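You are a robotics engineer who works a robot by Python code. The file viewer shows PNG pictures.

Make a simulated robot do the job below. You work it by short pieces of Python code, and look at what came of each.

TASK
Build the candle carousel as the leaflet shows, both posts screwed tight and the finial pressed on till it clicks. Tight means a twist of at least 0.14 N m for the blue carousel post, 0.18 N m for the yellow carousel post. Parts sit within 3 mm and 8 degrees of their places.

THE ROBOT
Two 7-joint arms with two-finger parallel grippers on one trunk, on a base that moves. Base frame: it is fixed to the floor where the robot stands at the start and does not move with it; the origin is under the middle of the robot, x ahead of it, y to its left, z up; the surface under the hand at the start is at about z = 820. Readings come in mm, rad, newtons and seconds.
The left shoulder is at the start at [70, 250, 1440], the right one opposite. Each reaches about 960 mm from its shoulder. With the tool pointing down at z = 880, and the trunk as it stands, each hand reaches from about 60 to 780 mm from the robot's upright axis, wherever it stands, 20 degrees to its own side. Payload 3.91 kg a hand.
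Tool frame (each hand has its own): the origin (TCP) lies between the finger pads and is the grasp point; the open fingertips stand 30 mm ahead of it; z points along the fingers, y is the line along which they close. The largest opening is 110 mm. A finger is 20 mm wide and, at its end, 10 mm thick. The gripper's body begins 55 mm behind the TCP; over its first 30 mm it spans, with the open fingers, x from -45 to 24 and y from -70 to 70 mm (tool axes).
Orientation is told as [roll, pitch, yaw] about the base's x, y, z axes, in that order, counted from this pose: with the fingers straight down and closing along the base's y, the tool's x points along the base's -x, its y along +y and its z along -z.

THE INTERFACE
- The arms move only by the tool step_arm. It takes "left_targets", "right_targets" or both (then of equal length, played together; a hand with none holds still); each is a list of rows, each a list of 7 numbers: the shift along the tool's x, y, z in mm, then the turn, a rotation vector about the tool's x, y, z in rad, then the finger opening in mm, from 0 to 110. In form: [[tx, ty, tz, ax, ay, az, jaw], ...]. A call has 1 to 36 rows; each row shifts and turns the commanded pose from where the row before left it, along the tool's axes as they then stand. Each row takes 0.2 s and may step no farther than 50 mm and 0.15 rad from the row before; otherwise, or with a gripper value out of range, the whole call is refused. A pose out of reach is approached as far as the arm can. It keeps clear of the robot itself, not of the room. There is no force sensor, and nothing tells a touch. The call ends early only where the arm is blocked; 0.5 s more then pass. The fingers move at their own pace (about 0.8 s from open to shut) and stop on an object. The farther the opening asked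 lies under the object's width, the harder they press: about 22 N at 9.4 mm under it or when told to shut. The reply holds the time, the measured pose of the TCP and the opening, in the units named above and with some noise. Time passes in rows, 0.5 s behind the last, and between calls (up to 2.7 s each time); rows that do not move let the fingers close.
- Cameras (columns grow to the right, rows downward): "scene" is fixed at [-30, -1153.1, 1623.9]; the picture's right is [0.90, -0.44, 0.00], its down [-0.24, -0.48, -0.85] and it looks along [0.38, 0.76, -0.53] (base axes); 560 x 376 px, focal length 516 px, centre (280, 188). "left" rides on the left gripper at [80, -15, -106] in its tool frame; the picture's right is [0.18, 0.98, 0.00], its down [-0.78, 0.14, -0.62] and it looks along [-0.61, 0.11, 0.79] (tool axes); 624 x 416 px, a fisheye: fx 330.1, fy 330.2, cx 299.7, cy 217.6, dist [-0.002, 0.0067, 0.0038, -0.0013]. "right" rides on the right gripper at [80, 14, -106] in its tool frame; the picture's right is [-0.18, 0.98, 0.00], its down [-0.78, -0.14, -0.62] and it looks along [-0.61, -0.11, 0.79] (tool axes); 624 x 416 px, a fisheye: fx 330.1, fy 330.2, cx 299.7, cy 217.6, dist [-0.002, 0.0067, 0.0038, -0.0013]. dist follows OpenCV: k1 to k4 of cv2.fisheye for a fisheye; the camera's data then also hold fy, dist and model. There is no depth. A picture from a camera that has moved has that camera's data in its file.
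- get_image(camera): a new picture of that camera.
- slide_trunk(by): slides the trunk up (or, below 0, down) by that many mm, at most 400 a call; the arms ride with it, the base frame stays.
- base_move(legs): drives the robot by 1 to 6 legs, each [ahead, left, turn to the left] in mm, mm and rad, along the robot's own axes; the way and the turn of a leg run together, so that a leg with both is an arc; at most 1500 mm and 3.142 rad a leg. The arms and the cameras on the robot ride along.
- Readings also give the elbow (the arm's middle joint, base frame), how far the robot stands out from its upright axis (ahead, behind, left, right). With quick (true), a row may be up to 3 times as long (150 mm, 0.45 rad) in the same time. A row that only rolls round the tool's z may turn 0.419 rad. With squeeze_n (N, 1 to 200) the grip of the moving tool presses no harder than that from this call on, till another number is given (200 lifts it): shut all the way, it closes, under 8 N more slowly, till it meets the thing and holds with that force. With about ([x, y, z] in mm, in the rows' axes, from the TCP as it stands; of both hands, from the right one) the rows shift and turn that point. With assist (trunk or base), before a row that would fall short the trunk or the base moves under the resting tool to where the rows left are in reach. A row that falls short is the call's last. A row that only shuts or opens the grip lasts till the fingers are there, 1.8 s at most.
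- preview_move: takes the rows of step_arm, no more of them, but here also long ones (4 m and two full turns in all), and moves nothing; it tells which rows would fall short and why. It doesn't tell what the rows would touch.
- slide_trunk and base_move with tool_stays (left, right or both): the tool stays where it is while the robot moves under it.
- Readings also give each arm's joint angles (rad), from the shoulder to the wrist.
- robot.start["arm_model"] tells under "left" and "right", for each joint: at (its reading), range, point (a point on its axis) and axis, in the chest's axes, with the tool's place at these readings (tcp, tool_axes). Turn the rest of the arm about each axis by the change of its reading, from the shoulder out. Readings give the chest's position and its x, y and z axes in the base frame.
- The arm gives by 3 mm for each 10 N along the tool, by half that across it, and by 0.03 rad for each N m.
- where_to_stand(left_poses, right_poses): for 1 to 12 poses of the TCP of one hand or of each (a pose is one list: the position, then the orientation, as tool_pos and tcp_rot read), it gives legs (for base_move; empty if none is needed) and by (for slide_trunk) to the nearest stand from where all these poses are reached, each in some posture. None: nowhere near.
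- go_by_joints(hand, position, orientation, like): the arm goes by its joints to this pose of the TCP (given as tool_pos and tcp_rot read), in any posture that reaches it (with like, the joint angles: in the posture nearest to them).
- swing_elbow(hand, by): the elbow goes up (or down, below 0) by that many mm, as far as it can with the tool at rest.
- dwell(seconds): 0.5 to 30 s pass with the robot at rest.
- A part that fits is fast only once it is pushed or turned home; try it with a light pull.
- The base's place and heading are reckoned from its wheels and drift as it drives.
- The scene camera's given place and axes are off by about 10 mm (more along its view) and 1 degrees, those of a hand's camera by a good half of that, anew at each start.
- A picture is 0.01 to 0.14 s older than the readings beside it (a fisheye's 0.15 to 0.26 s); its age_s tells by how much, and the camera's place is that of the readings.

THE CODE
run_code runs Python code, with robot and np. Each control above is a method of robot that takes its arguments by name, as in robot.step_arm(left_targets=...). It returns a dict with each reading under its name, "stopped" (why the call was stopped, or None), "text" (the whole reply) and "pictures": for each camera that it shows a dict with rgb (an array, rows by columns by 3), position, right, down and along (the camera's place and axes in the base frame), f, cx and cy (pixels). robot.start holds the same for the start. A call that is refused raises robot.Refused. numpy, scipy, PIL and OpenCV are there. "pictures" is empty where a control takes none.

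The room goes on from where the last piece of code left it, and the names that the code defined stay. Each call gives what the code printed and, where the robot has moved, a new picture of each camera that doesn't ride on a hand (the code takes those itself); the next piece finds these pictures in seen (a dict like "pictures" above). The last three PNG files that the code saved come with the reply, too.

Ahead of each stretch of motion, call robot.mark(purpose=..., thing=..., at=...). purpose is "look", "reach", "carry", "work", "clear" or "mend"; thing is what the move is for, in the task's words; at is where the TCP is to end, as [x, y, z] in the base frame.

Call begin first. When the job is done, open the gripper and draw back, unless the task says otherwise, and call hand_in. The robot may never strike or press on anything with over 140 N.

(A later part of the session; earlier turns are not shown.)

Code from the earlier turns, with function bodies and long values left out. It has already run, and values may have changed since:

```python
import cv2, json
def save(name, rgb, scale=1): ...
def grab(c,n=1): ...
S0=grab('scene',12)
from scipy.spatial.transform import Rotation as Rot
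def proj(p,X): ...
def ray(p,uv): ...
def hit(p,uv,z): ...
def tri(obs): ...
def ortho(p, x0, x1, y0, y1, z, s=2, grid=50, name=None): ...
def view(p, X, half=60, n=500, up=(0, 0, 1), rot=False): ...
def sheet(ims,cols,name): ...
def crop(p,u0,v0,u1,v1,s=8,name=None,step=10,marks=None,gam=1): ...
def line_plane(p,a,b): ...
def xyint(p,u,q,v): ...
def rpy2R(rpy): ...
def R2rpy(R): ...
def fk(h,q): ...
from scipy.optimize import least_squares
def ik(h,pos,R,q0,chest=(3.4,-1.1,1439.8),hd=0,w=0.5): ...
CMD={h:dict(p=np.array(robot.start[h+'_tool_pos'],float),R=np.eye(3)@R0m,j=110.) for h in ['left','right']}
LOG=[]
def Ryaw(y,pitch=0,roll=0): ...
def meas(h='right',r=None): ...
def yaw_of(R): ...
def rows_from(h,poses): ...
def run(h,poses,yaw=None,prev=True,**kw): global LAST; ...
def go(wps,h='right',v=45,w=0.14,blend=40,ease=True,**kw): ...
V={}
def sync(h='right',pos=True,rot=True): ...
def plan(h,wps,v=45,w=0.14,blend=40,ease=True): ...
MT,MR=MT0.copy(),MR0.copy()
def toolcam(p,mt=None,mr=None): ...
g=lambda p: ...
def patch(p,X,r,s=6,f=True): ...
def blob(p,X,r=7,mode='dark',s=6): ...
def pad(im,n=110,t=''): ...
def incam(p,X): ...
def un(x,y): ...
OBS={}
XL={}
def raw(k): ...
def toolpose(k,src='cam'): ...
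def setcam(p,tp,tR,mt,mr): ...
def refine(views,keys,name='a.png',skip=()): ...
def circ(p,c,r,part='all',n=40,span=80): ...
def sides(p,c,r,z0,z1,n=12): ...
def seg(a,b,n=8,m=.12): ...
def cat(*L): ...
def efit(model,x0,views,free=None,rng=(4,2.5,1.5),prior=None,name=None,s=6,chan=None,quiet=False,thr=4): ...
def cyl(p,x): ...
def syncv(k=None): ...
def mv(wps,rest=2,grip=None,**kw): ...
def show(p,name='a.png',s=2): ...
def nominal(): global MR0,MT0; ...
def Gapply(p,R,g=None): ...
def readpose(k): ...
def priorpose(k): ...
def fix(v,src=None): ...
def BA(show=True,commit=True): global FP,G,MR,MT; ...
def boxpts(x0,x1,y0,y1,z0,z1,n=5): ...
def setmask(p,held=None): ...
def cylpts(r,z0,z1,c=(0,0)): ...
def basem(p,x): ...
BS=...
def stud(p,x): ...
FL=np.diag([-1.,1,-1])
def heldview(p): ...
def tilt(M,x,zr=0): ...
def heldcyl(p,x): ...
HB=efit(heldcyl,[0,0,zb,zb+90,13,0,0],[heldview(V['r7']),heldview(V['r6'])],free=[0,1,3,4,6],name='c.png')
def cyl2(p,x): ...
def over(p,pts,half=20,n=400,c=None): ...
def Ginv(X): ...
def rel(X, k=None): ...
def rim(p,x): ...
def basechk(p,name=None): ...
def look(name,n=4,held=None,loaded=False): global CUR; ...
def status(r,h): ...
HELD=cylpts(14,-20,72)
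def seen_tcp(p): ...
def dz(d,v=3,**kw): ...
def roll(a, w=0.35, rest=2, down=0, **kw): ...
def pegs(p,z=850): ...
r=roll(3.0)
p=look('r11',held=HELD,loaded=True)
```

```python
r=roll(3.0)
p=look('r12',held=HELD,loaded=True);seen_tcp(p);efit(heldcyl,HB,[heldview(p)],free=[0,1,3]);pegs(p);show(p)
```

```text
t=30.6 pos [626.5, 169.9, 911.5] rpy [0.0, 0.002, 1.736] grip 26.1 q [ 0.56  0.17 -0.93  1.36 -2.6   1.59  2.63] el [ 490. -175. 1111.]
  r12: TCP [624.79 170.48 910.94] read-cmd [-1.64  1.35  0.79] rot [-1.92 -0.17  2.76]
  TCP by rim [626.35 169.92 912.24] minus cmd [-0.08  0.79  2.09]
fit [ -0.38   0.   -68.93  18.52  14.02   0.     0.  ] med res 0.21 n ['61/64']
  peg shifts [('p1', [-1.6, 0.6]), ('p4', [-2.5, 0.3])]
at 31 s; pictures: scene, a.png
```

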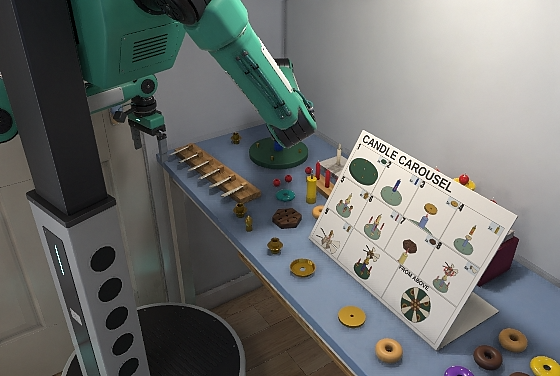

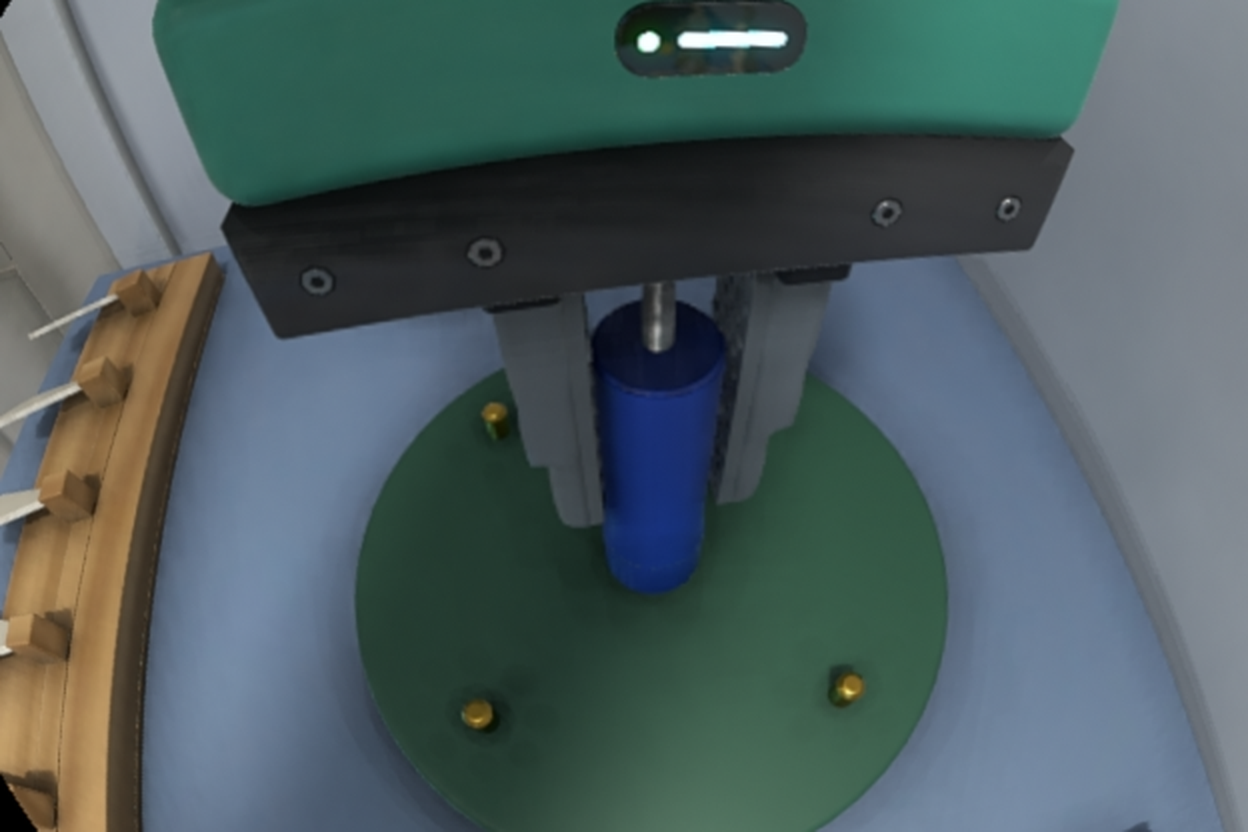

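```python
def rollposes(p,y,a,j,w=.4,down=0):
    n=int(np.ceil(abs(a)/w));wt=np.ones(n+2);wt[0]=.5;wt[-2:]=(.7,.3)
    if n<3: wt=np.ones(n)
    s=np.cumsum(wt)/wt.sum()
    return [(p-[0,0,down*t],Ryaw(y-a*t),j) for t in s]
def rewind(back,up,jopen=38,shut=True):
    c=CMD['right'];p=c['p']+[0,0,up];y=c['yaw']
    poses=[(p,Ryaw(y),c['j']),(p,Ryaw(y),jopen)]+rollposes(p,y,-back,jopen)
    if shut: poses+=[(p,Ryaw(y+back),jopen),(p,Ryaw(y+back),0)]
    return run('right',poses,y+back)
def stroke(a,press,rest=2,w=.4):
    c=CMD['right'];p=c['p']-[0,0,press];y=c['yaw']
    poses=[(p,Ryaw(y),c['j'])]*(press!=0)+rollposes(p,y,a,c['j'],w)
    return run('right',poses+[poses[-1]]*rest,y-a)
def postz(p,H=None):
    t=seen_tcp(p);x=efit(heldcyl,HB if H is None else H,[heldview(p)],free=[1,2,3],quiet=True);print('  post bottom',t[2]+x[2],'top',t[2]+x[3]);return t
postz(V['r10']);postz(V['r12'])
r=rewind(5.85,2.1)
r=stroke(5.9,4.2)
p=look('r13',held=HELD,loaded=True);postz(p);pegs(p);show(p)
```

```text
TCP by rim [626.86 169.68 913.47] minus cmd [0.43 0.54 3.32]
  post bottom 845.2569283686029 top 932.3018048431072
  TCP by rim [626.35 169.92 912.24] minus cmd [-0.08  0.79  2.09]
  post bottom 844.4016351782416 top 931.1598737060676
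t=35.5 pos [626.9, 169.4, 911.5] rpy [0.002, 0.0, 1.302] grip 25.9 q [ 1.17  0.27 -1.91  1.36 -1.9   1.08 -2.8 ] el [ 630. -156. 1283.]
t=39.6 pos [627.5, 170.2, 910.0] rpy [0.004, 0.002, 1.684] grip 25.9 q [ 0.57  0.17 -0.93  1.35 -2.6   1.59  2.68] el [ 493. -174. 1110.]
  r13: TCP [626.81 170.26 909.91] read-cmd [0.38 1.13 1.86] rot [-3.04  3.26  2.09]
  TCP by rim [626.55 169.36 911.16] minus cmd [0.13 0.23 3.11]
  post bottom 845.0067965658991 top 930.6934673573705
  peg shifts [('p1', [-0.1, 1.0]), ('p2', [0.6, 0.7]), ('p4', [-0.7, 0.4])]
at 40 s; pictures: scene, a.png
```

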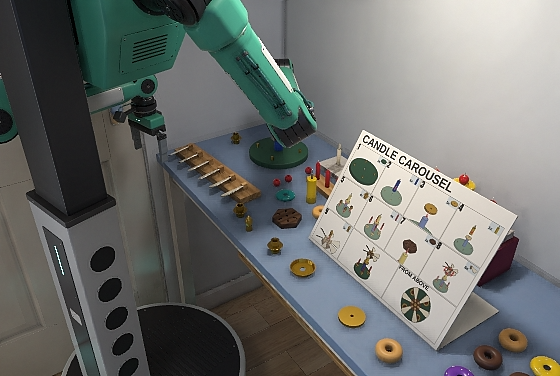

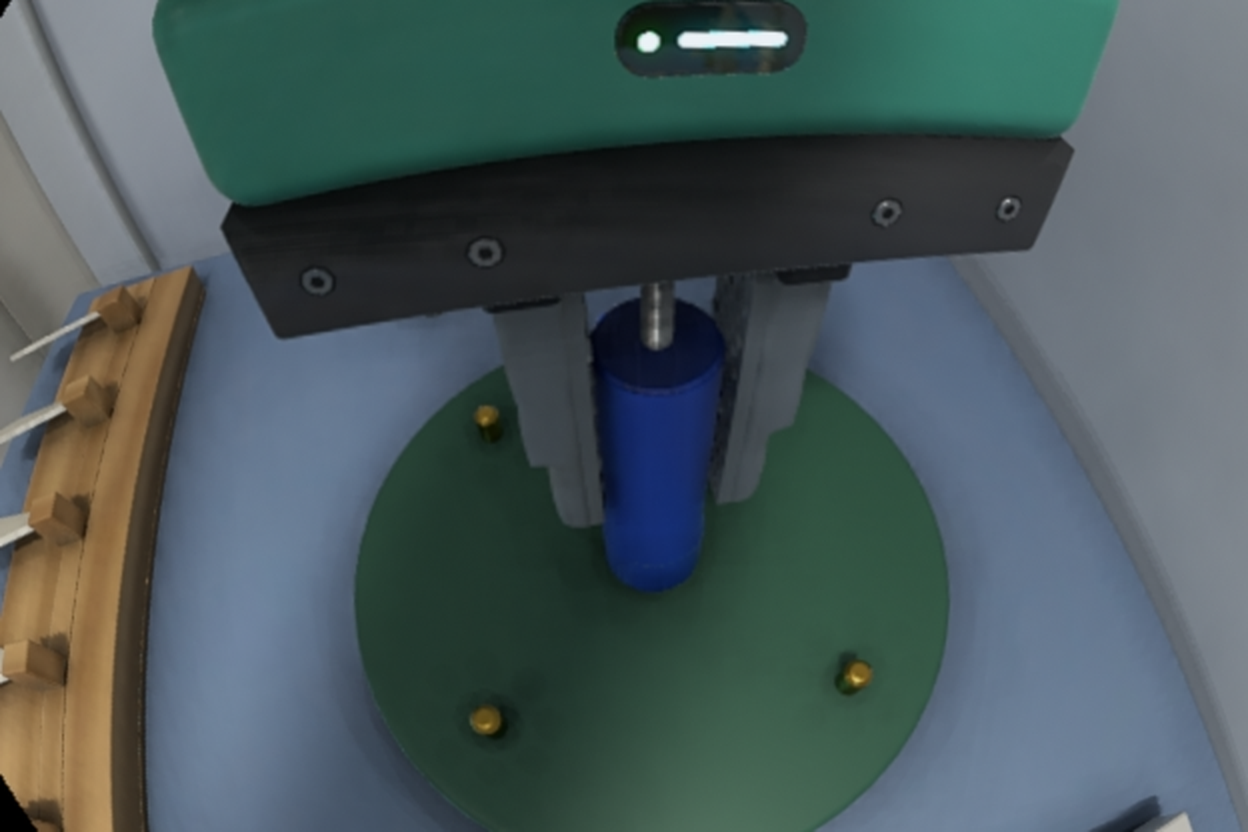

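```python
def heldcylL(p,x): return heldcyl(p,[x[0],x[1],x[2],x[2]+x[3],x[4],0,0])
HBL=np.array([-.6,0,-68.93,87.6,14.02])
def postz(p):
    t=seen_tcp(p);x=efit(heldcylL,HBL,[heldview(p)],free=[0,1,2],quiet=True);print('  in hand',x[:3],'post bottom',round(t[2]+x[2],2));return t
for k in['r7','r8','r10','r11','r12','r13']: postz(V[k])
r=rewind(5.9,3.1)
r=stroke(5.9,4.2)
p=look('r14',held=HELD,loaded=True);postz(p);pegs(p)
```

```text
TCP by rim [630.45 167.52 973.4 ] minus cmd [-0.21  0.08 -0.45]
  in hand [ -0.9    0.   -68.68] post bottom 904.72
  TCP by rim [626.16 169.5  918.27] minus cmd [-0.27  0.36 -0.38]
  in hand [ -0.77  -0.06 -68.78] post bottom 849.49
  TCP by rim [626.86 169.68 913.47] minus cmd [0.43 0.54 3.32]
  in hand [ -0.42  -0.1  -69.2 ] post bottom 844.27
  TCP by rim [625.89 168.3  912.65] minus cmd [-0.54 -0.83  2.51]
  in hand [ -0.99   0.08 -68.33] post bottom 844.33
  TCP by rim [626.35 169.92 912.24] minus cmd [-0.08  0.79  2.09]
  in hand [ -0.26  -0.02 -69.23] post bottom 843.01
  TCP by rim [626.55 169.36 911.16] minus cmd [0.13 0.23 3.11]
  in hand [  0.31  -0.11 -69.14] post bottom 842.02
t=44.6 pos [626.0, 170.0, 910.9] rpy [-0.001, 0.006, 1.304] grip 26.2 q [ 1.18  0.27 -1.92  1.36 -1.89  1.08 -2.8 ] el [ 629. -152. 1284.]
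t=48.7 pos [626.1, 170.1, 910.7] rpy [0.002, 0.005, 1.681] grip 25.9 q [ 0.56  0.17 -0.93  1.35 -2.6   1.59  2.68] el [ 488. -176. 1109.]
  r14: TCP [625.74 170.38 909.67] read-cmd [-0.69  1.26  2.73] rot [-3.62  1.77 -1.16]
  TCP by rim [626.48 170.05 910.08] minus cmd [0.05 0.92 3.13]
  in hand [ -0.23  -0.09 -69.06] post bottom 841.02
  peg shifts [('p1', [-1.1, 0.5]), ('p2', [-0.7, 0.5]), ('p4', [-1.3, 0.2])]
at 49 s; pictures: scene
```

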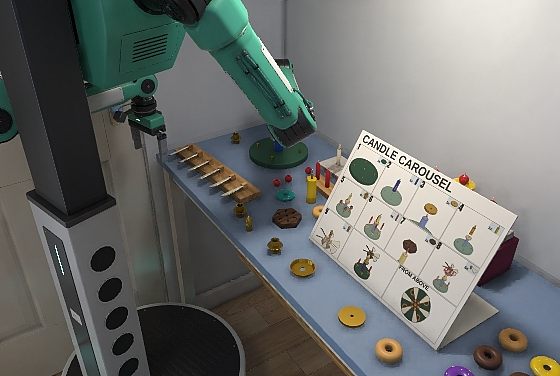

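```python
def lag(p):
    # yaw of the hand against the base (by the pegs), relative to the commanded yaw, mrad; + = hand lags a clockwise turn
    c,C=Gapply(*p['cmd']);a=[]
    dy=yaw_of(C)-yaw_of(p['Rt']);dy=(dy+np.pi)%(2*np.pi)-np.pi
    x=efit(rim,BS[:4],[p],free=[0,1,2],rng=(6,2.5,1.5),quiet=True);d=x[:3]-BS[:3]
    for k in['p1','p2','p3','p4']:
        X=XL[k]+d;uv=proj(p,X)
        if incam(p,X) and not p['mask'][int(uv[1]),int(uv[0])]:
            u,_=blob(p,X,10,'gold')
            if u is not None:
                w=hit(p,u,X[2])-x[:3];w0=XL[k]-BS[:3];a.append((k,round(float(-(np.arctan2(w[1],w[0])-np.arctan2(w0[1],w0[0])+dy)*1000),1)))
    print('  lag by pegs',a)
for k in['r8','r10','r12','r13','r14']: lag(V[k])
r=rewind(5.9,3.1)
r=stroke(5.9,5)
p=look('r15',held=HELD,loaded=True);postz(p);lag(p)
```

```text
lag by pegs [('p1', 0.4), ('p2', -0.6), ('p4', -1.8)]
  lag by pegs [('p1', -0.2), ('p2', 3.8), ('p4', -1.6)]
  lag by pegs [('p1', 9.3), ('p2', 10.6), ('p4', 7.8)]
  lag by pegs [('p1', 12.6), ('p2', 10.5), ('p4', 10.3)]
  lag by pegs [('p1', 5.6), ('p2', 3.5), ('p4', 3.0)]
t=53.6 pos [626.6, 170.2, 911.2] rpy [-0.001, 0.001, 1.298] grip 25.9 q [ 1.17  0.27 -1.91  1.36 -1.9   1.07 -2.8 ] el [ 629. -157. 1282.]
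t=57.7 pos [625.2, 171.2, 908.5] rpy [0.005, 0.005, 1.685] grip 26.2 q [ 0.57  0.17 -0.94  1.34 -2.59  1.58  2.68] el [ 493. -173. 1114.]
  r15: TCP [625.2  170.73 908.27] read-cmd [-1.22  1.6   3.23] rot [-4.37  3.75  2.42]
  TCP by rim [626.65 169.84 909.26] minus cmd [0.23 0.71 4.21]
  in hand [  0.05  -0.08 -69.31] post bottom 839.95
  lag by pegs [('p1', 4.4), ('p2', 4.8), ('p4', 4.8)]
at 58 s; pictures: scene
```

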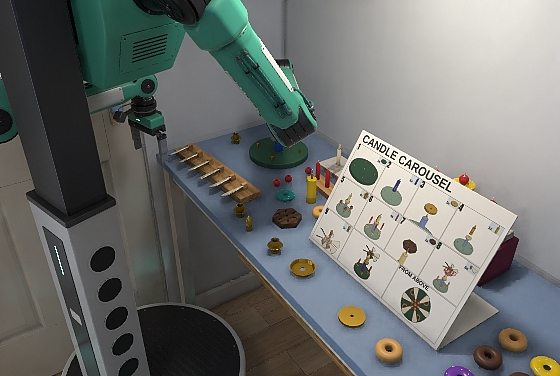

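```python
r=rewind(5.9,4.0)
r=stroke(5.9,5.2)
p=look('r16',held=HELD,loaded=True);postz(p);lag(p);show(p)
```

```text
t=62.6 pos [627.1, 170.6, 906.4] rpy [0.001, 0.005, 1.298] grip 25.9 q [ 1.17  0.26 -1.92  1.35 -1.89  1.07 -2.8 ] el [ 625. -155. 1283.]
t=66.7 pos [625.7, 170.0, 904.1] rpy [0.001, -0.002, 1.682] grip 25.9 q [ 0.57  0.18 -0.95  1.34 -2.59  1.57  2.69] el [ 492. -177. 1110.]
  r16: TCP [625.07 170.76 903.76] read-cmd [-1.35  1.64 -0.08] rot [ 1.52 -0.21  0.7 ]
  TCP by rim [626.26 170.53 904.26] minus cmd [-0.16  1.41  0.42]
  in hand [  0.87  -0.52 -70.08] post bottom 834.18
  lag by pegs [('p1', 5.8), ('p2', 8.4), ('p4', 4.9)]
at 67 s; pictures: scene, a.png
```

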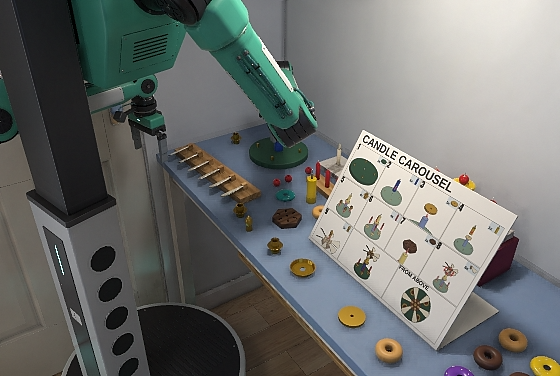

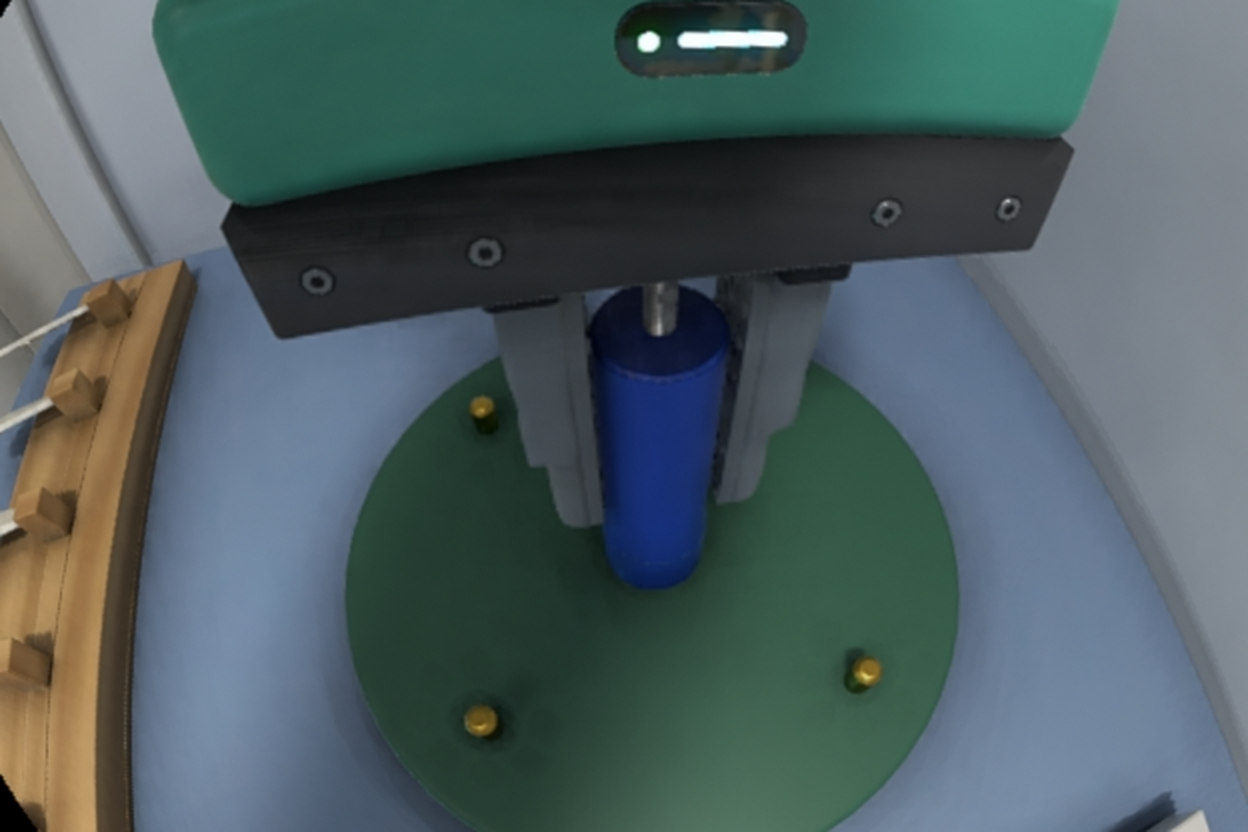

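```python
def postz(p,z0=None,name=None):
    t=seen_tcp(p);H=HBL.copy();H[0]=0;H[2]=(840-t[2]) if z0 is None else z0
    x=efit(heldcylL,H,[heldview(p)],free=[0,1,2],quiet=True,rng=(3,2,1.5),name=name);print('  in hand',x[:3],'post bottom',round(t[2]+x[2],2));return t
for k in['r13','r14','r15','r16']: postz(V[k],name='b.png')
for h,c,r in LOG[-12:]:
    cc,C=Gapply(c['p'],c['R']);pm,Rm=meas('right',r)
    print(r['t'],pm-cc,Rot.from_matrix(Rm@C.T).as_rotvec()*1000,r['right_grip_width'],r['right_joint angles'])
sheet([np.rot90(crop(V[k],255,100,335,160,8,gam=.7,step=1000),2) for k in['r12','r14','r15','r16']],2,'a.png')
```

```text
TCP by rim [626.55 169.36 911.16] minus cmd [0.13 0.23 3.11]
  in hand [  0.32  -0.11 -69.17] post bottom 841.99
  TCP by rim [626.48 170.05 910.08] minus cmd [0.05 0.92 3.13]
  in hand [ -0.23  -0.09 -69.06] post bottom 841.02
  TCP by rim [626.65 169.84 909.26] minus cmd [0.23 0.71 4.21]
  in hand [  0.05  -0.08 -69.31] post bottom 839.95
  TCP by rim [626.26 170.53 904.26] minus cmd [-0.16  1.41  0.42]
  in hand [ -1.22  -0.11 -64.08] post bottom 840.18
24.5 [ 0.37  0.87 -0.94] [0.45 2.85 0.35] 26.1 [1.04, 0.304, -1.695, 1.365, -2.035, 1.211, -3.011]
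25.2 [0.37 0.87 2.06] [0.33 1.86 0.35] 26.1 [1.038, 0.3, -1.695, 1.36, -2.035, 1.211, -3.012]
27.9 [ 0.37 -2.03  1.96] [-7.94  0.56  2.34] 26.1 [0.738, 0.265, -1.22, 1.356, -2.363, 1.475, -0.204]
30.6 [0.07 0.77 1.36] [-0.89 -0.57  3.16] 26.1 [0.562, 0.175, -0.927, 1.358, -2.604, 1.593, 2.632]
35.5 [ 0.47  0.27 -0.74] [1.62 1.68 2.35] 25.9 [1.173, 0.272, -1.906, 1.365, -1.899, 1.08, -2.801]
39.6 [1.07 1.07 1.96] [-1.35  3.5   1.16] 25.9 [0.567, 0.173, -0.93, 1.351, -2.597, 1.593, 2.683]
44.6 [-0.43  0.87 -0.24] [-4.97  0.38  4.35] 26.2 [1.176, 0.265, -1.916, 1.356, -1.892, 1.079, -2.803]
48.7 [-0.33  0.97  3.76] [-4.11  1.18 -1.84] 25.9 [0.564, 0.173, -0.93, 1.351, -2.602, 1.59, 2.684]
53.6 [0.17 1.07 1.16] [-0.15 -0.94 -1.65] 25.9 [1.173, 0.267, -1.913, 1.356, -1.897, 1.075, -2.796]
57.7 [-1.23  2.07  3.46] [-4.45  4.16  2.15] 26.2 [0.569, 0.175, -0.939, 1.344, -2.594, 1.585, 2.684]
62.6 [ 0.67  1.47 -2.64] [-3.47  2.06 -1.65] 25.9 [1.171, 0.264, -1.915, 1.347, -1.892, 1.075, -2.801]
66.7 [-0.73  0.88  0.26] [ 2.96  0.97 -0.84] 25.9 [0.567, 0.176, -0.948, 1.342, -2.594, 1.569, 2.69]
at 67 s; pictures: b.png, a.png
```

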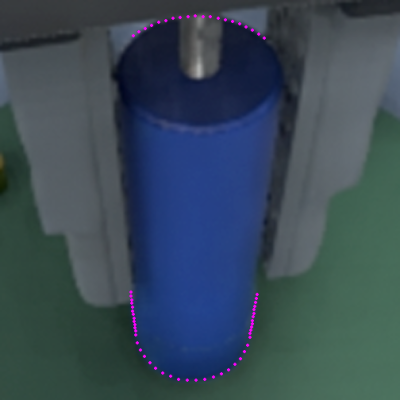

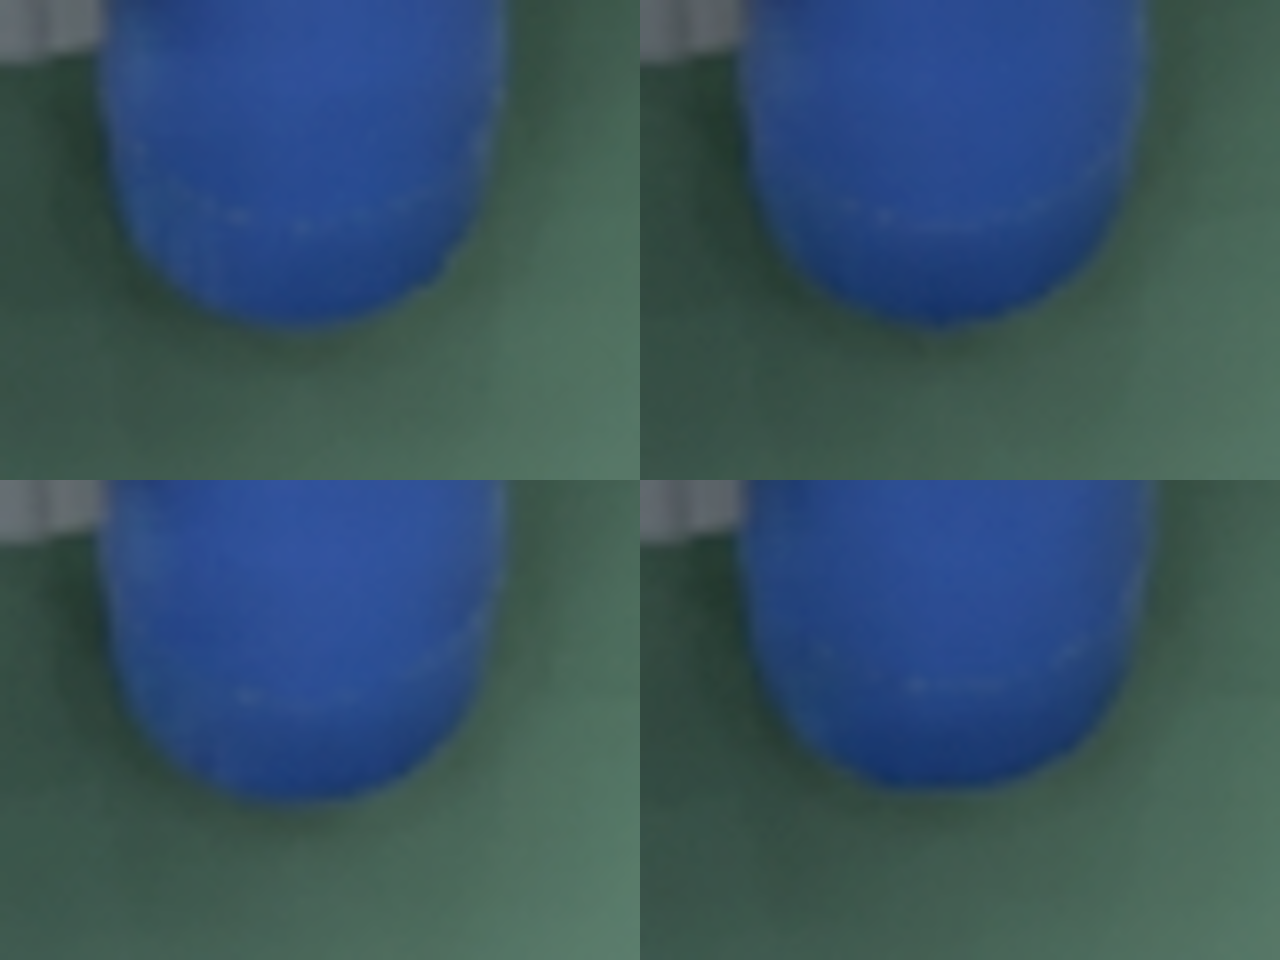

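```python
def relrot(p,q):
    # camera motion between two near views, from tracked features on the base (top plane) and on the rack; returns yaw change (mrad) and shift
    g=lambda p:np.clip(p['rgbf'].mean(2)*1.6,0,255).astype(np.uint8)
    m=(~(cv2.dilate((p['mask']|q['mask']).astype(np.uint8),np.ones((21,21),np.uint8))>0)).astype(np.uint8);m[250:]=0
    a=cv2.goodFeaturesToTrack(g(p),60,.03,8,mask=m,blockSize=5)
    b,st,_=cv2.calcOpticalFlowPyrLK(g(p),g(q),a,None,winSize=(15,15),maxLevel=2)
    a=a[st[:,0]==1,0];b=b[st[:,0]==1,0];X=hit(p,a,848);ok=np.linalg.norm(X[:,:2]-BS[:2],axis=1)<420;a,b,X=a[ok],b[ok],X[ok]
    onb=np.linalg.norm(X[:,:2]-BS[:2],axis=1)<85
    def f(x,sel):
        R=Rot.from_rotvec(x[3:]).as_matrix();c=setcam(p,p['P']+x[:3],R@p['Rt'],MT,MR);return np.r_[(proj(c,X[sel])-b[sel]).ravel(),x[:3]*.02,x[3:5]*30]
    s=least_squares(f,np.zeros(6),args=(np.ones(len(X),bool),),loss='cauchy',f_scale=.2)
    cm=Rot.from_matrix(q['cmd'][1]@p['cmd'][1].T).as_rotvec()[2]*1000
    print(f'  turned {s.x[5]*1000:.1f} mrad, commanded {cm:.1f}; shift {s.x[:3]} tilt {s.x[3:5]*1000} n {len(X)} ({onb.sum()} on base) res {np.median(np.abs(s.fun)):.2f}')
    return s.x
r=roll(0.04,w=0.008)
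p=look('r17',held=HELD,loaded=True);relrot(V['r16'],p);lag(p)
```

```text
t=68.6 pos [625.8, 170.0, 904.0] rpy [-0.001, 0.0, 1.655] grip 26.0 q [ 0.56  0.17 -0.94  1.34 -2.6   1.57  2.72] el [ 490. -175. 1112.]
  r17: TCP [625.19 171.15 903.35] read-cmd [-1.24  2.03 -0.5 ] rot [ 0.44 -1.23 13.45]
  turned -30.4 mrad, commanded -40.0; shift [ 0.07  0.06 -0.01] tilt [ 0.39 -0.32] n 42 (5 on base) res 0.15
  lag by pegs [('p1', 16.0), ('p2', 17.7), ('p4', 13.1)]
at 69 s; pictures: scene
```

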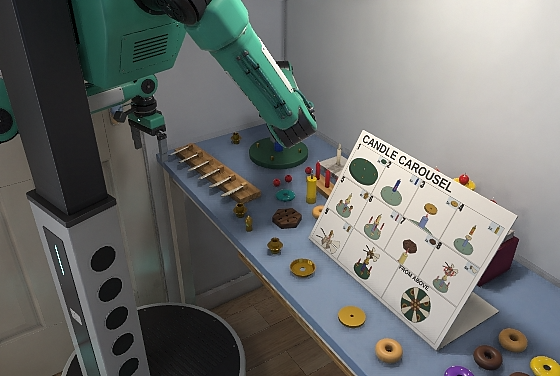

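```python
def openjaw(j,dzz=0,rest=0):
    c=CMD['right'];p=c['p']+[0,0,dzz]
    return run('right',([(p,c['R'],c['j'])] if dzz else [])+[(p,c['R'],j)]+[(p,c['R'],j)]*rest)
def discm(p,x):
    return cat(circ(p,np.array([x[0],x[1],x[2]]),x[3],'far',n=50,span=85),circ(p,np.array([x[0],x[1],x[4]]),x[3],'near',n=40,span=65),circ(p,np.array([x[0],x[1],x[2]]),x[3],'near',n=30,span=45))
DS=efit(discm,[*XL['disc'],29,819],[V[k] for k in['r5','r4','r3b','r2']],name='b.png',rng=(3,1.5,1))
robot.mark(purpose='clear',thing='blue carousel post',at=[626,169,990])
c=CMD['right'];x,y=c['p'][:2]
openjaw(45)
robot.mark(purpose='reach',thing='flat disc',at=[DS[0],DS[1],850])
r=mv([((x,y,1005),c['yaw']+.25,55),((500,-150,1000),-3.0,75),(Ginv((DS[0],DS[1]+15,960)),-1.85,80),(Ginv((DS[0],DS[1],895)),-1.75,80)],blend=45)
p=look('r18');show(p)
```

```text
fit [ 455.1  -531.89  825.12   27.9   819.3 ] med res 0.13 n ['57/60', '51/60', '53/60', '51/60']
t=69.2 pos [625.0, 171.1, 902.4] rpy [0.003, 0.005, 1.641] grip 45.2 q [ 0.56  0.17 -0.94  1.34 -2.6   1.58  2.73] el [ 493. -174. 1110.]
t=75.2 pos [453.6, -531.1, 894.1] rpy [-0.004, -0.006, -1.757] grip 79.7 q [ 0.05  1.65 -1.49  1.8  -2.42  0.21 -0.12] el [ 424. -583. 1452.]
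  r18: TCP [ 454.28 -531.66  894.76] read-cmd [-2.68  0.75 -0.76] rot [-2.43  4.48 -5.64]
at 75 s; pictures: scene, b.png, a.png
```

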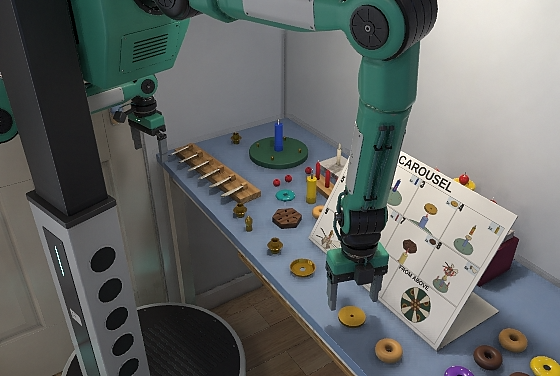

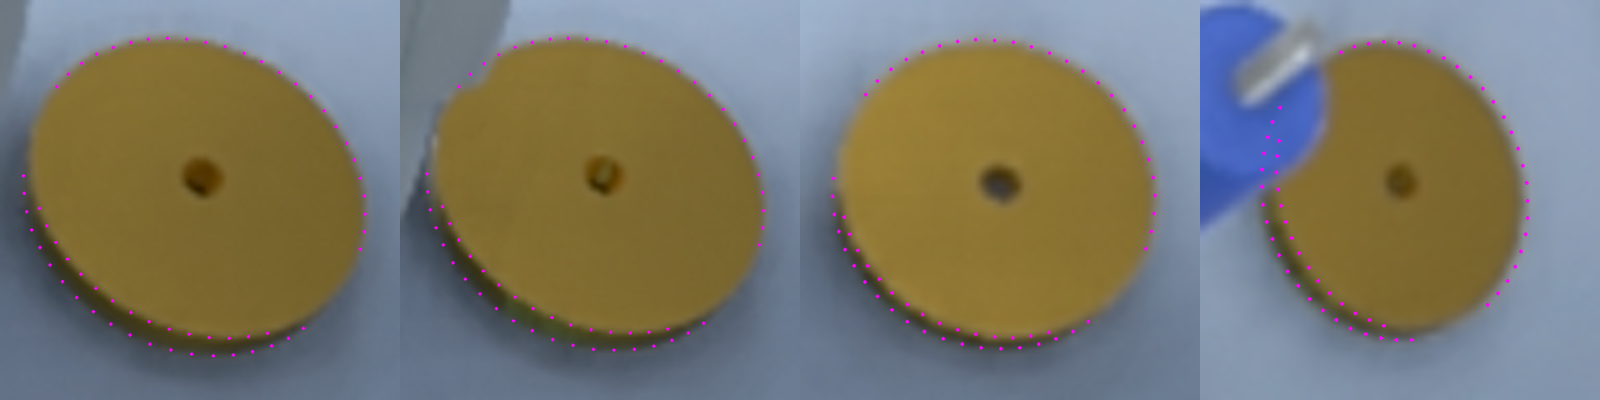

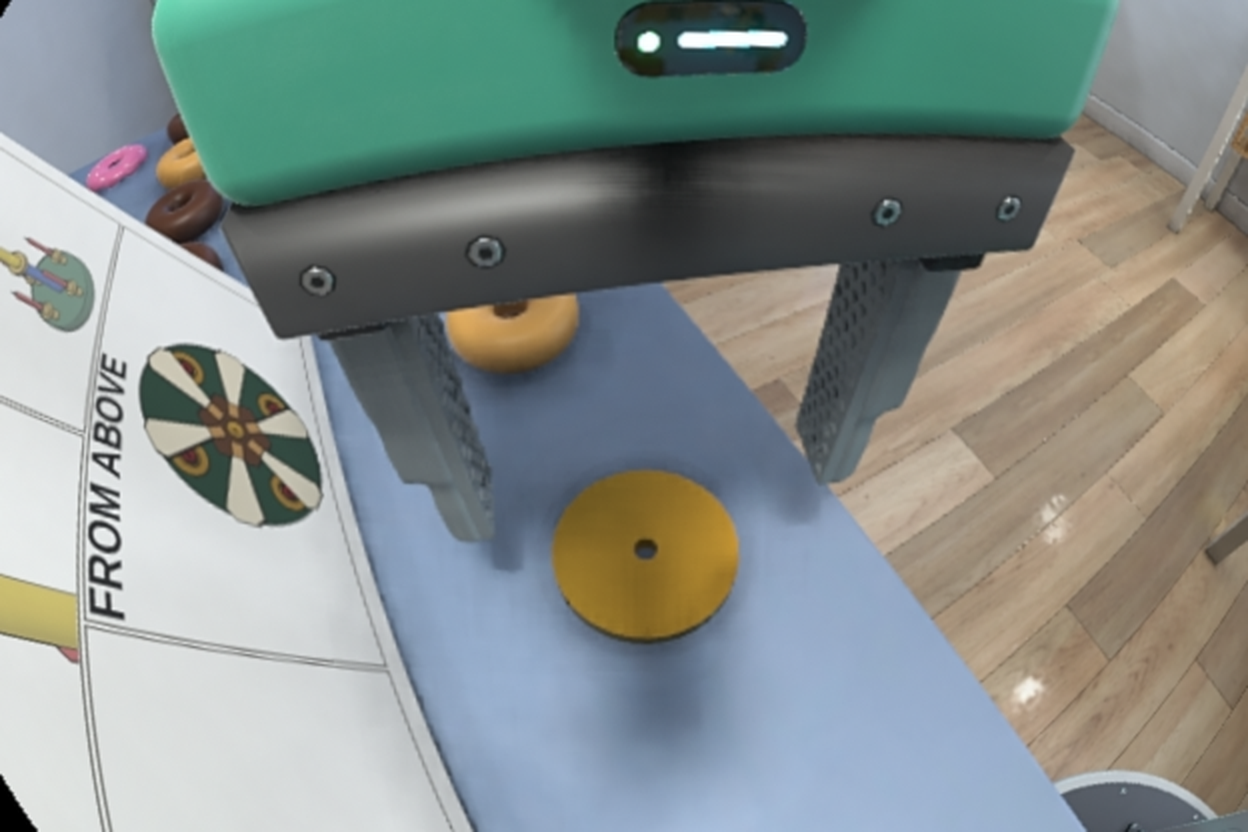

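```python
for k in['r0','r2','r3b','r4','r5','r18']:
    x=efit(discm,DS,[V[k]],free=[0,1],rng=(5,2,1),quiet=True);OBS[(k,'disc')]=proj(V[k],np.array([x[0],x[1],DS[2]]));print(k,x)
SC=(.6,.0025)
BA()
DS=efit(discm,[*XL['disc'],28,819.5],[V[k] for k in['r18','r5','r4','r3b']],name='b.png',rng=(3,1.5,1))
d18=efit(discm,DS,[V['r18']],free=[0,1],rng=(2,1))
# rectify the leaflet's top view
a=XL['lBL'];b=XL['lBR'];ex=(b-a)/np.linalg.norm(b-a);ex[2]=0;hn=np.array([-ex[1],ex[0],0]);hn*=np.sign(hn[0]);ey=hn*np.sin(np.radians(30.5))+np.array([0,0,np.cos(np.radians(30.5))])
U,Vv=np.meshgrid(np.arange(250,425,.2),np.arange(110,-5,-.2));W=a+U[...,None]*ex+Vv[...,None]*ey
uv=proj(V['r18'],W).astype(np.float32);save('a.png',cv2.remap(V['r18']['rgb'],uv[...,0],uv[...,1],cv2.INTER_CUBIC))
print(a,b)
```

```text
r0 [ 454.72 -530.06  825.12   27.9   819.3 ]
r2 [ 455.47 -531.05  825.12   27.9   819.3 ]
r3b [ 454.8  -532.01  825.12   27.9   819.3 ]
r4 [ 455.06 -532.    825.12   27.9   819.3 ]
r5 [ 455.2  -531.86  825.12   27.9   819.3 ]
r18 [ 456.03 -532.73  825.12   27.9   819.3 ]
cost 36.4 dof 124 mt [  83.13   17.7  -110.55] +- [0.7  0.33 0.82] drot [ 3.93 -9.82  8.25] +- [1.66 3.05 1.15] fp [-0.82  0.05  0.73] G [-0.49  0.22 -1.47] [-1.35  1.07 -1.7 ]
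r0 vs read [1.4 2.6 0.5] [-0.7 -0.1  0.7] vs cmd  rms 0.19 []
r1 vs read [-0.5 -0.  -0.2] [ 0.6  0.2 -0.2] vs cmd  rms 0.24 [('lBL', [1.1, 0.3])]
r2 vs read [ 0.1  0.5 -0.5] [-0.2  0.7  0.6] vs cmd  rms 0.09 []
r3b vs read [-0.4 -0.5 -0.6] [-1.   0.3  0.2] vs cmd  rms 0.18 []
r4 vs read [-0.4  0.7  0.6] [ 0.8 -0.1  0.1] vs cmd  rms 0.2 []
r5 vs read [ 0.2 -0.8 -0.6] [-0.3  0.4 -0.8] vs cmd [ 0.5  0.3  0.8  1.5 -3.1  1.7] rms 0.14 []
r6 vs read [0.3 0.7 0.2] [-0.3 -0.1  0.3] vs cmd [ 0.4 -0.7 -0.   1.2 -1.4  0.2] rms 0.08 []
r7 vs read [-0.2  0.5 -0.1] [-0.1 -0.  -0.5] vs cmd [ 0.1 -0.4  0.1  1.3  0.6  2.4] rms 0.09 []
r18 vs read [ 0.7 -0.2  0.2] [ 0.4 -0.6  0.7] vs cmd [-0.7  0.3 -0.3 -2.1  3.2 -3.8] rms 0.02 []
finger [[0.0, -0.0], [-0.4, 0.1], [0.1, 0.2], [-0.0, -0.2], [0.5, -0.1], [0.0, 0.0]]
fit [ 454.71 -532.27  824.6    28.08  818.77] med res 0.11 n ['60/60', '57/60', '52/60', '53/60']
fit [ 454.72 -532.33  824.6    28.08  818.77] med res 0.12 n ['60/60']
[ 501.48 -260.22  821.81] [ 552.77 -679.28  821.69]
at 75 s; pictures: b.png, a.png
```

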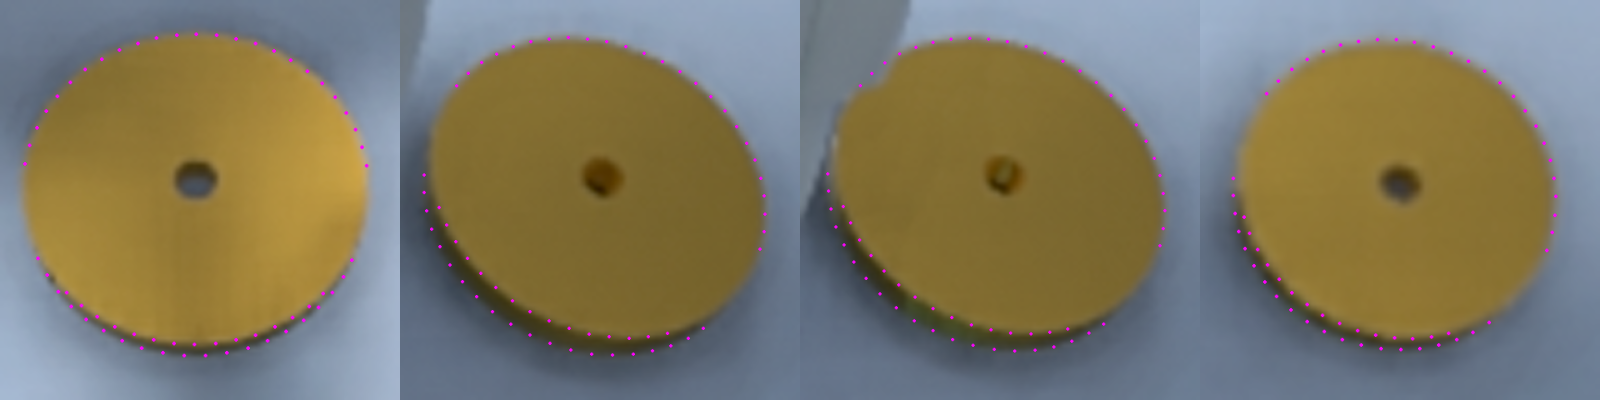

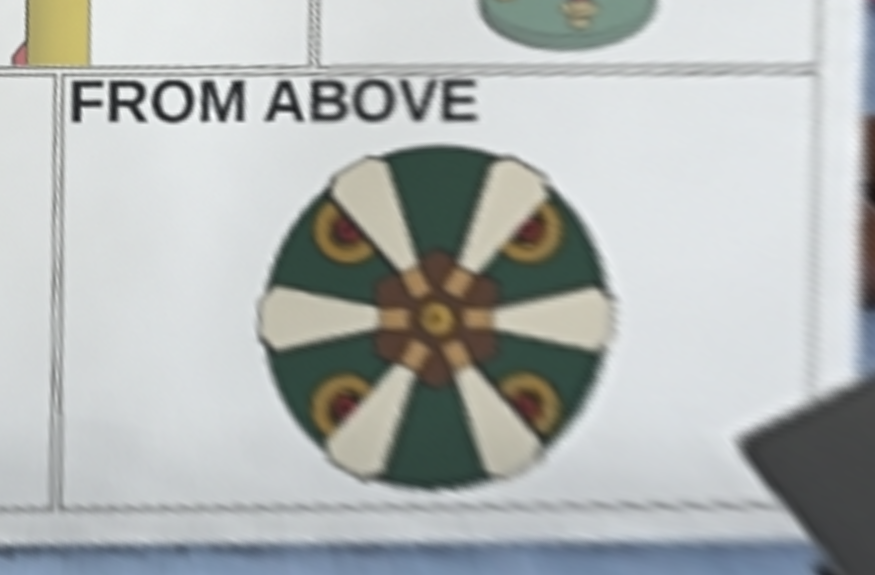

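```python
r=mv([(rel((454.7,-532.3,849.8),'r18'),None,66)],v=22,grip=0,rest=1)
p=look('r19');show(p)
d=efit(discm,DS,[p],free=[0,1,2,4],rng=(3,1.5),name='b.png');print(FL@p['Rt'].T@(d[:3]-p['P']))
```

```text
t=77.5 pos [456.4, -531.6, 850.2] rpy [-0.003, -0.002, -1.748] grip 0.0 q [ 0.05  1.54 -1.49  1.68 -2.4   0.2  -0.16] el [ 423. -576. 1409.]
  r19: TCP [ 455.84 -531.96  850.07] read-cmd [1.07 1.48 0.03] rot [-0.15  1.3   3.62]
fit [ 454.71 -532.27  824.6    28.08  818.77] med res 0.0 n ['0/60']
[  0.47  -1.01 -25.47]
at 78 s; pictures: scene, a.png, b.png
```

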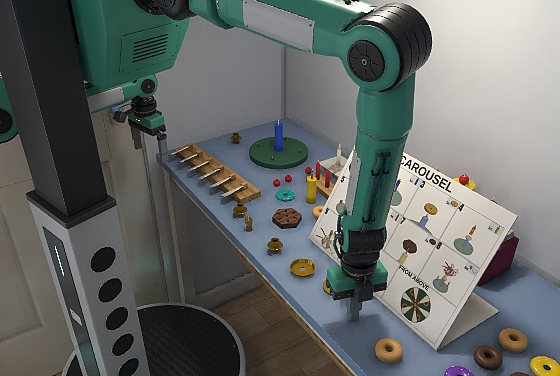

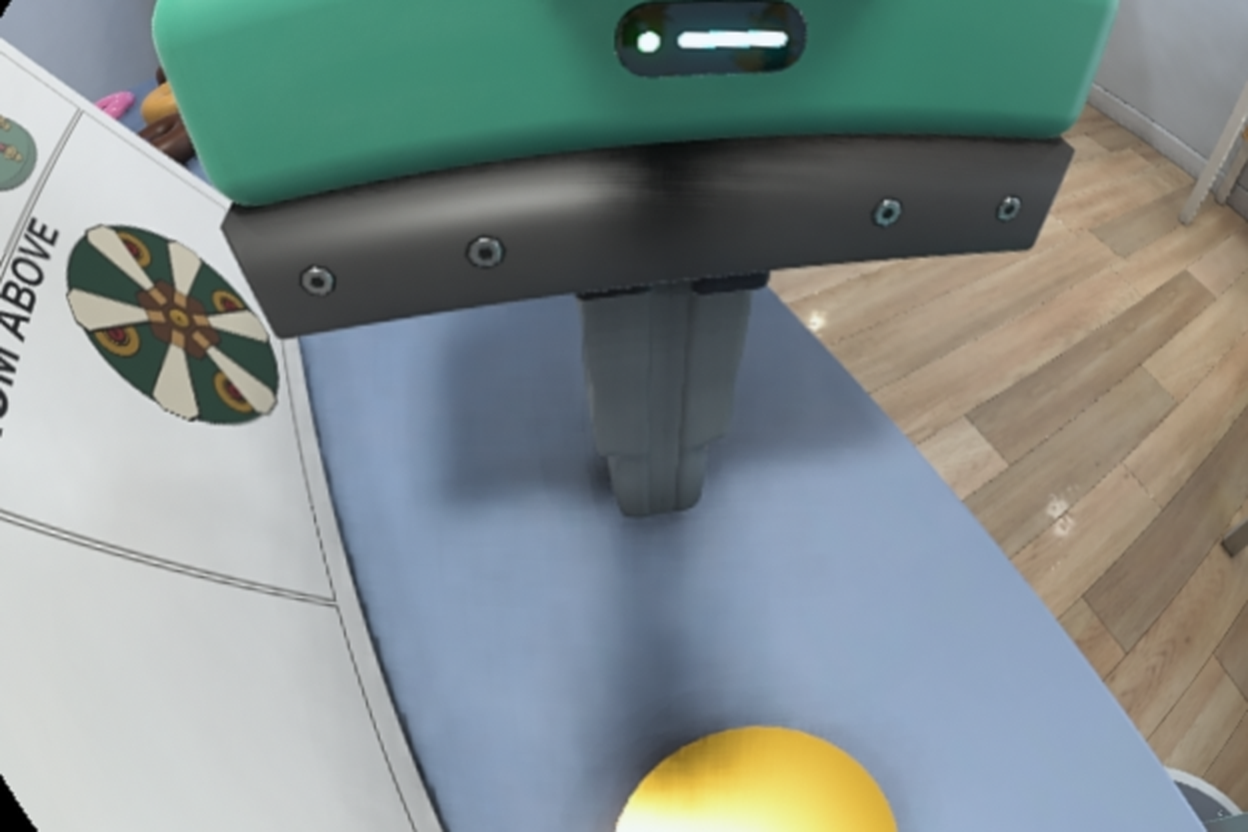

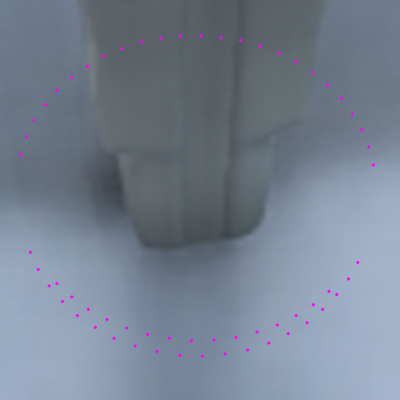

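```python
robot.mark(purpose='mend',thing='flat disc',at=[450,-440,850])
r=robot.dwell(seconds=0.5);LAST=r
p=look('r20')
print(hit(p,un(760,727),824.6),hit(p,un(617,828),824.6),hit(p,un(897,828),824.6))
e=hit(p,un(762,727),824.6);f=p['Rt']@[1,0,0];c0=e+28*f
D2=efit(lambda p,x:circ(p,np.array(x[:3]),x[3],'all',n=120),[*c0[:2],824.6,28.08],[p],free=[0,1],rng=(8,4,2),name='b.png')
show(p)
S=grab('scene',3);crop(S,280,230,420,340,7,'c.png',marks=proj(S0,np.array([[*D2[:2],824],[434.7,-353.8,822]])));
```

```text
r20: TCP [ 455.84 -531.9   850.06] read-cmd [1.06 1.59 0.03] rot [-0.08  1.31  3.54]
[ 458.22 -466.32  824.6 ] [ 492.16 -457.5   824.6 ] [ 441.81 -434.02  824.6 ]
fit [ 465.88 -438.27  824.6    28.08] med res 0.74 n ['24/120']
at 78 s; pictures: scene, b.png, a.png, c.png
```

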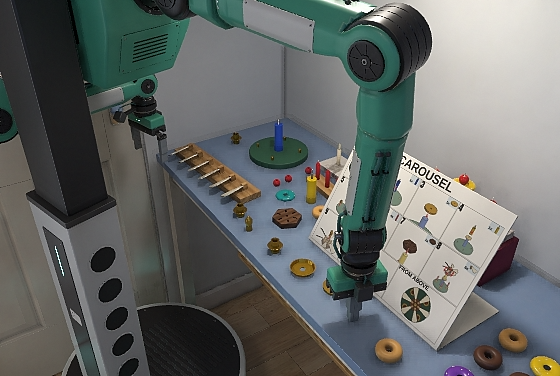

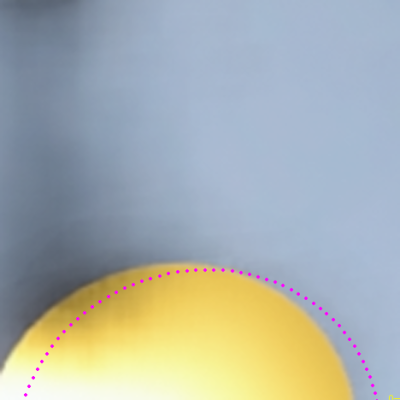

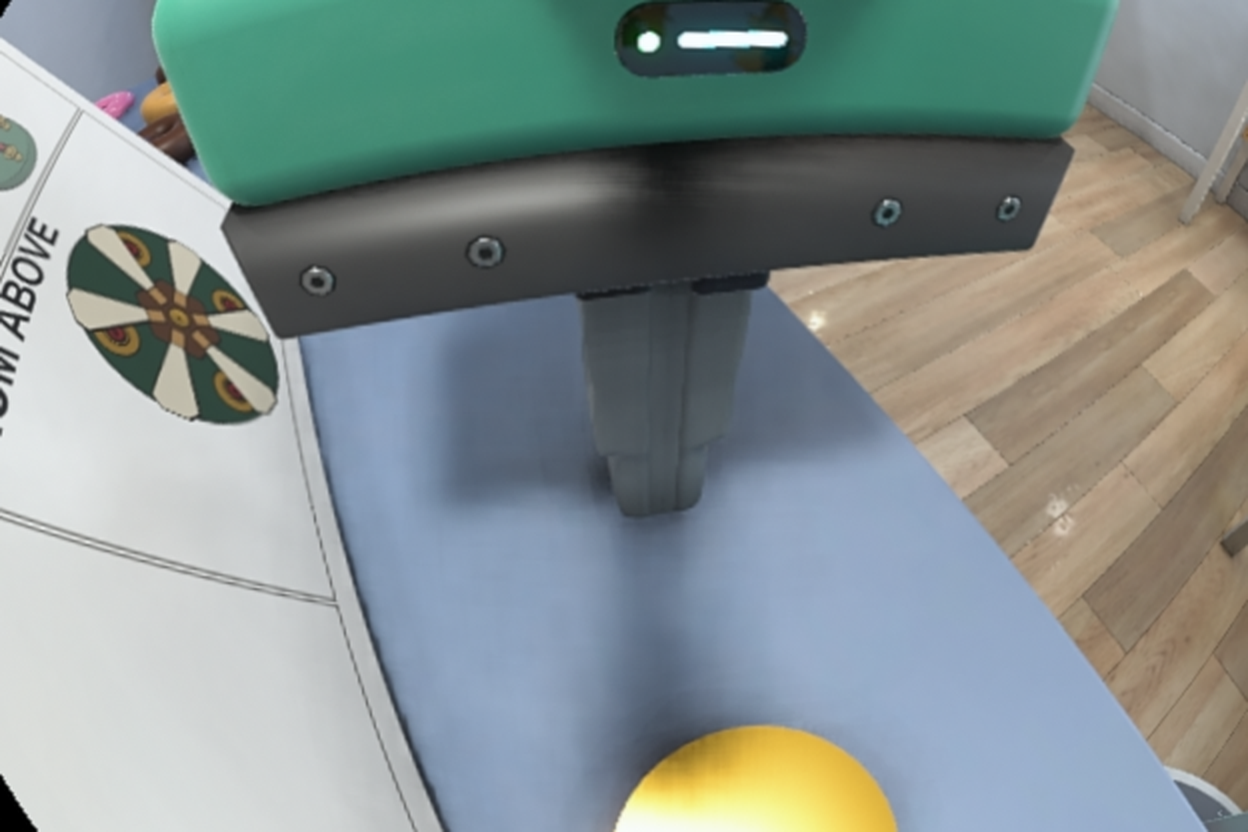

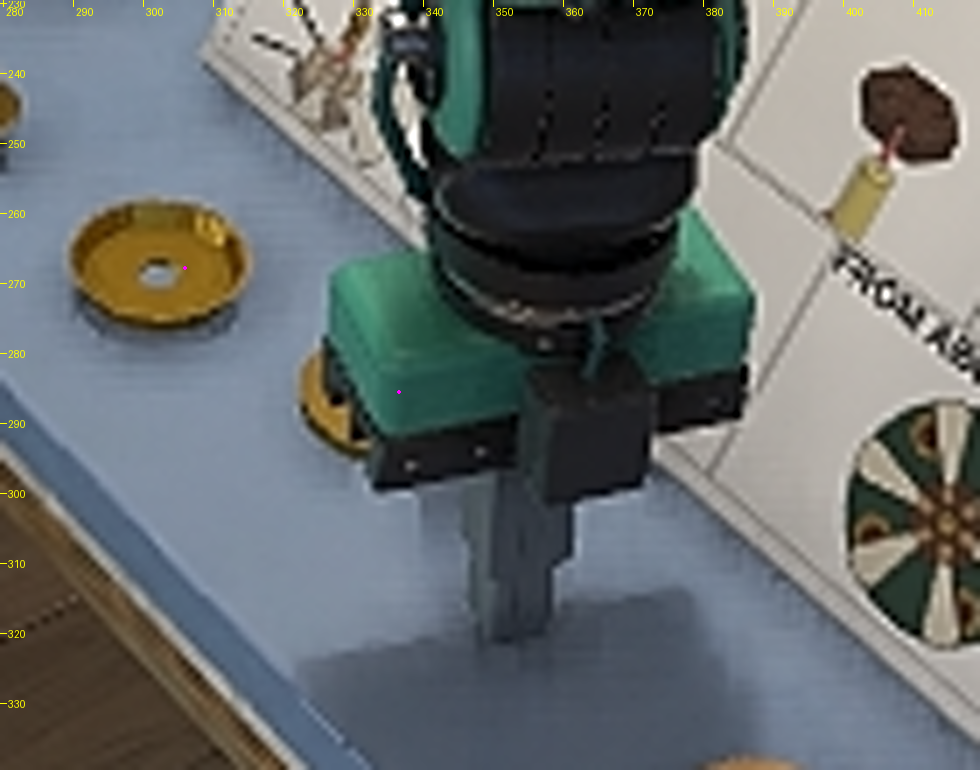

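```python
c=CMD['right']['p']
r=mv([(c+[0,0,30],-1.55,20),(Ginv((468,-441,880)),-0.5,70)],blend=25)
p=look('r21');show(p)
D2=efit(discm,[469.5,-440.5,824.6,28.08,818.8],[p],free=[0,1],rng=(8,4,2,1))
D3=efit(discm,D2,[p],free=[0,1,2,4],rng=(2,1),name='b.png')
```

```text
t=81.1 pos [467.7, -440.3, 880.3] rpy [-0.001, 0.003, -0.501] grip 69.6 q [ 0.08  1.55 -1.39  1.91 -2.49  0.45 -1.28] el [ 430. -576. 1415.]
  r21: TCP [ 467.93 -440.4   880.58] read-cmd [-0.14  1.21  1.16] rot [1.88 1.73 1.81]
fit [ 471.86 -440.62  824.6    28.08  818.8 ] med res 0.15 n ['57/60']
fit [ 471.66 -440.46  825.11   28.08  819.54] med res 0.07 n ['56/60']
at 81 s; pictures: scene, a.png, b.png
```

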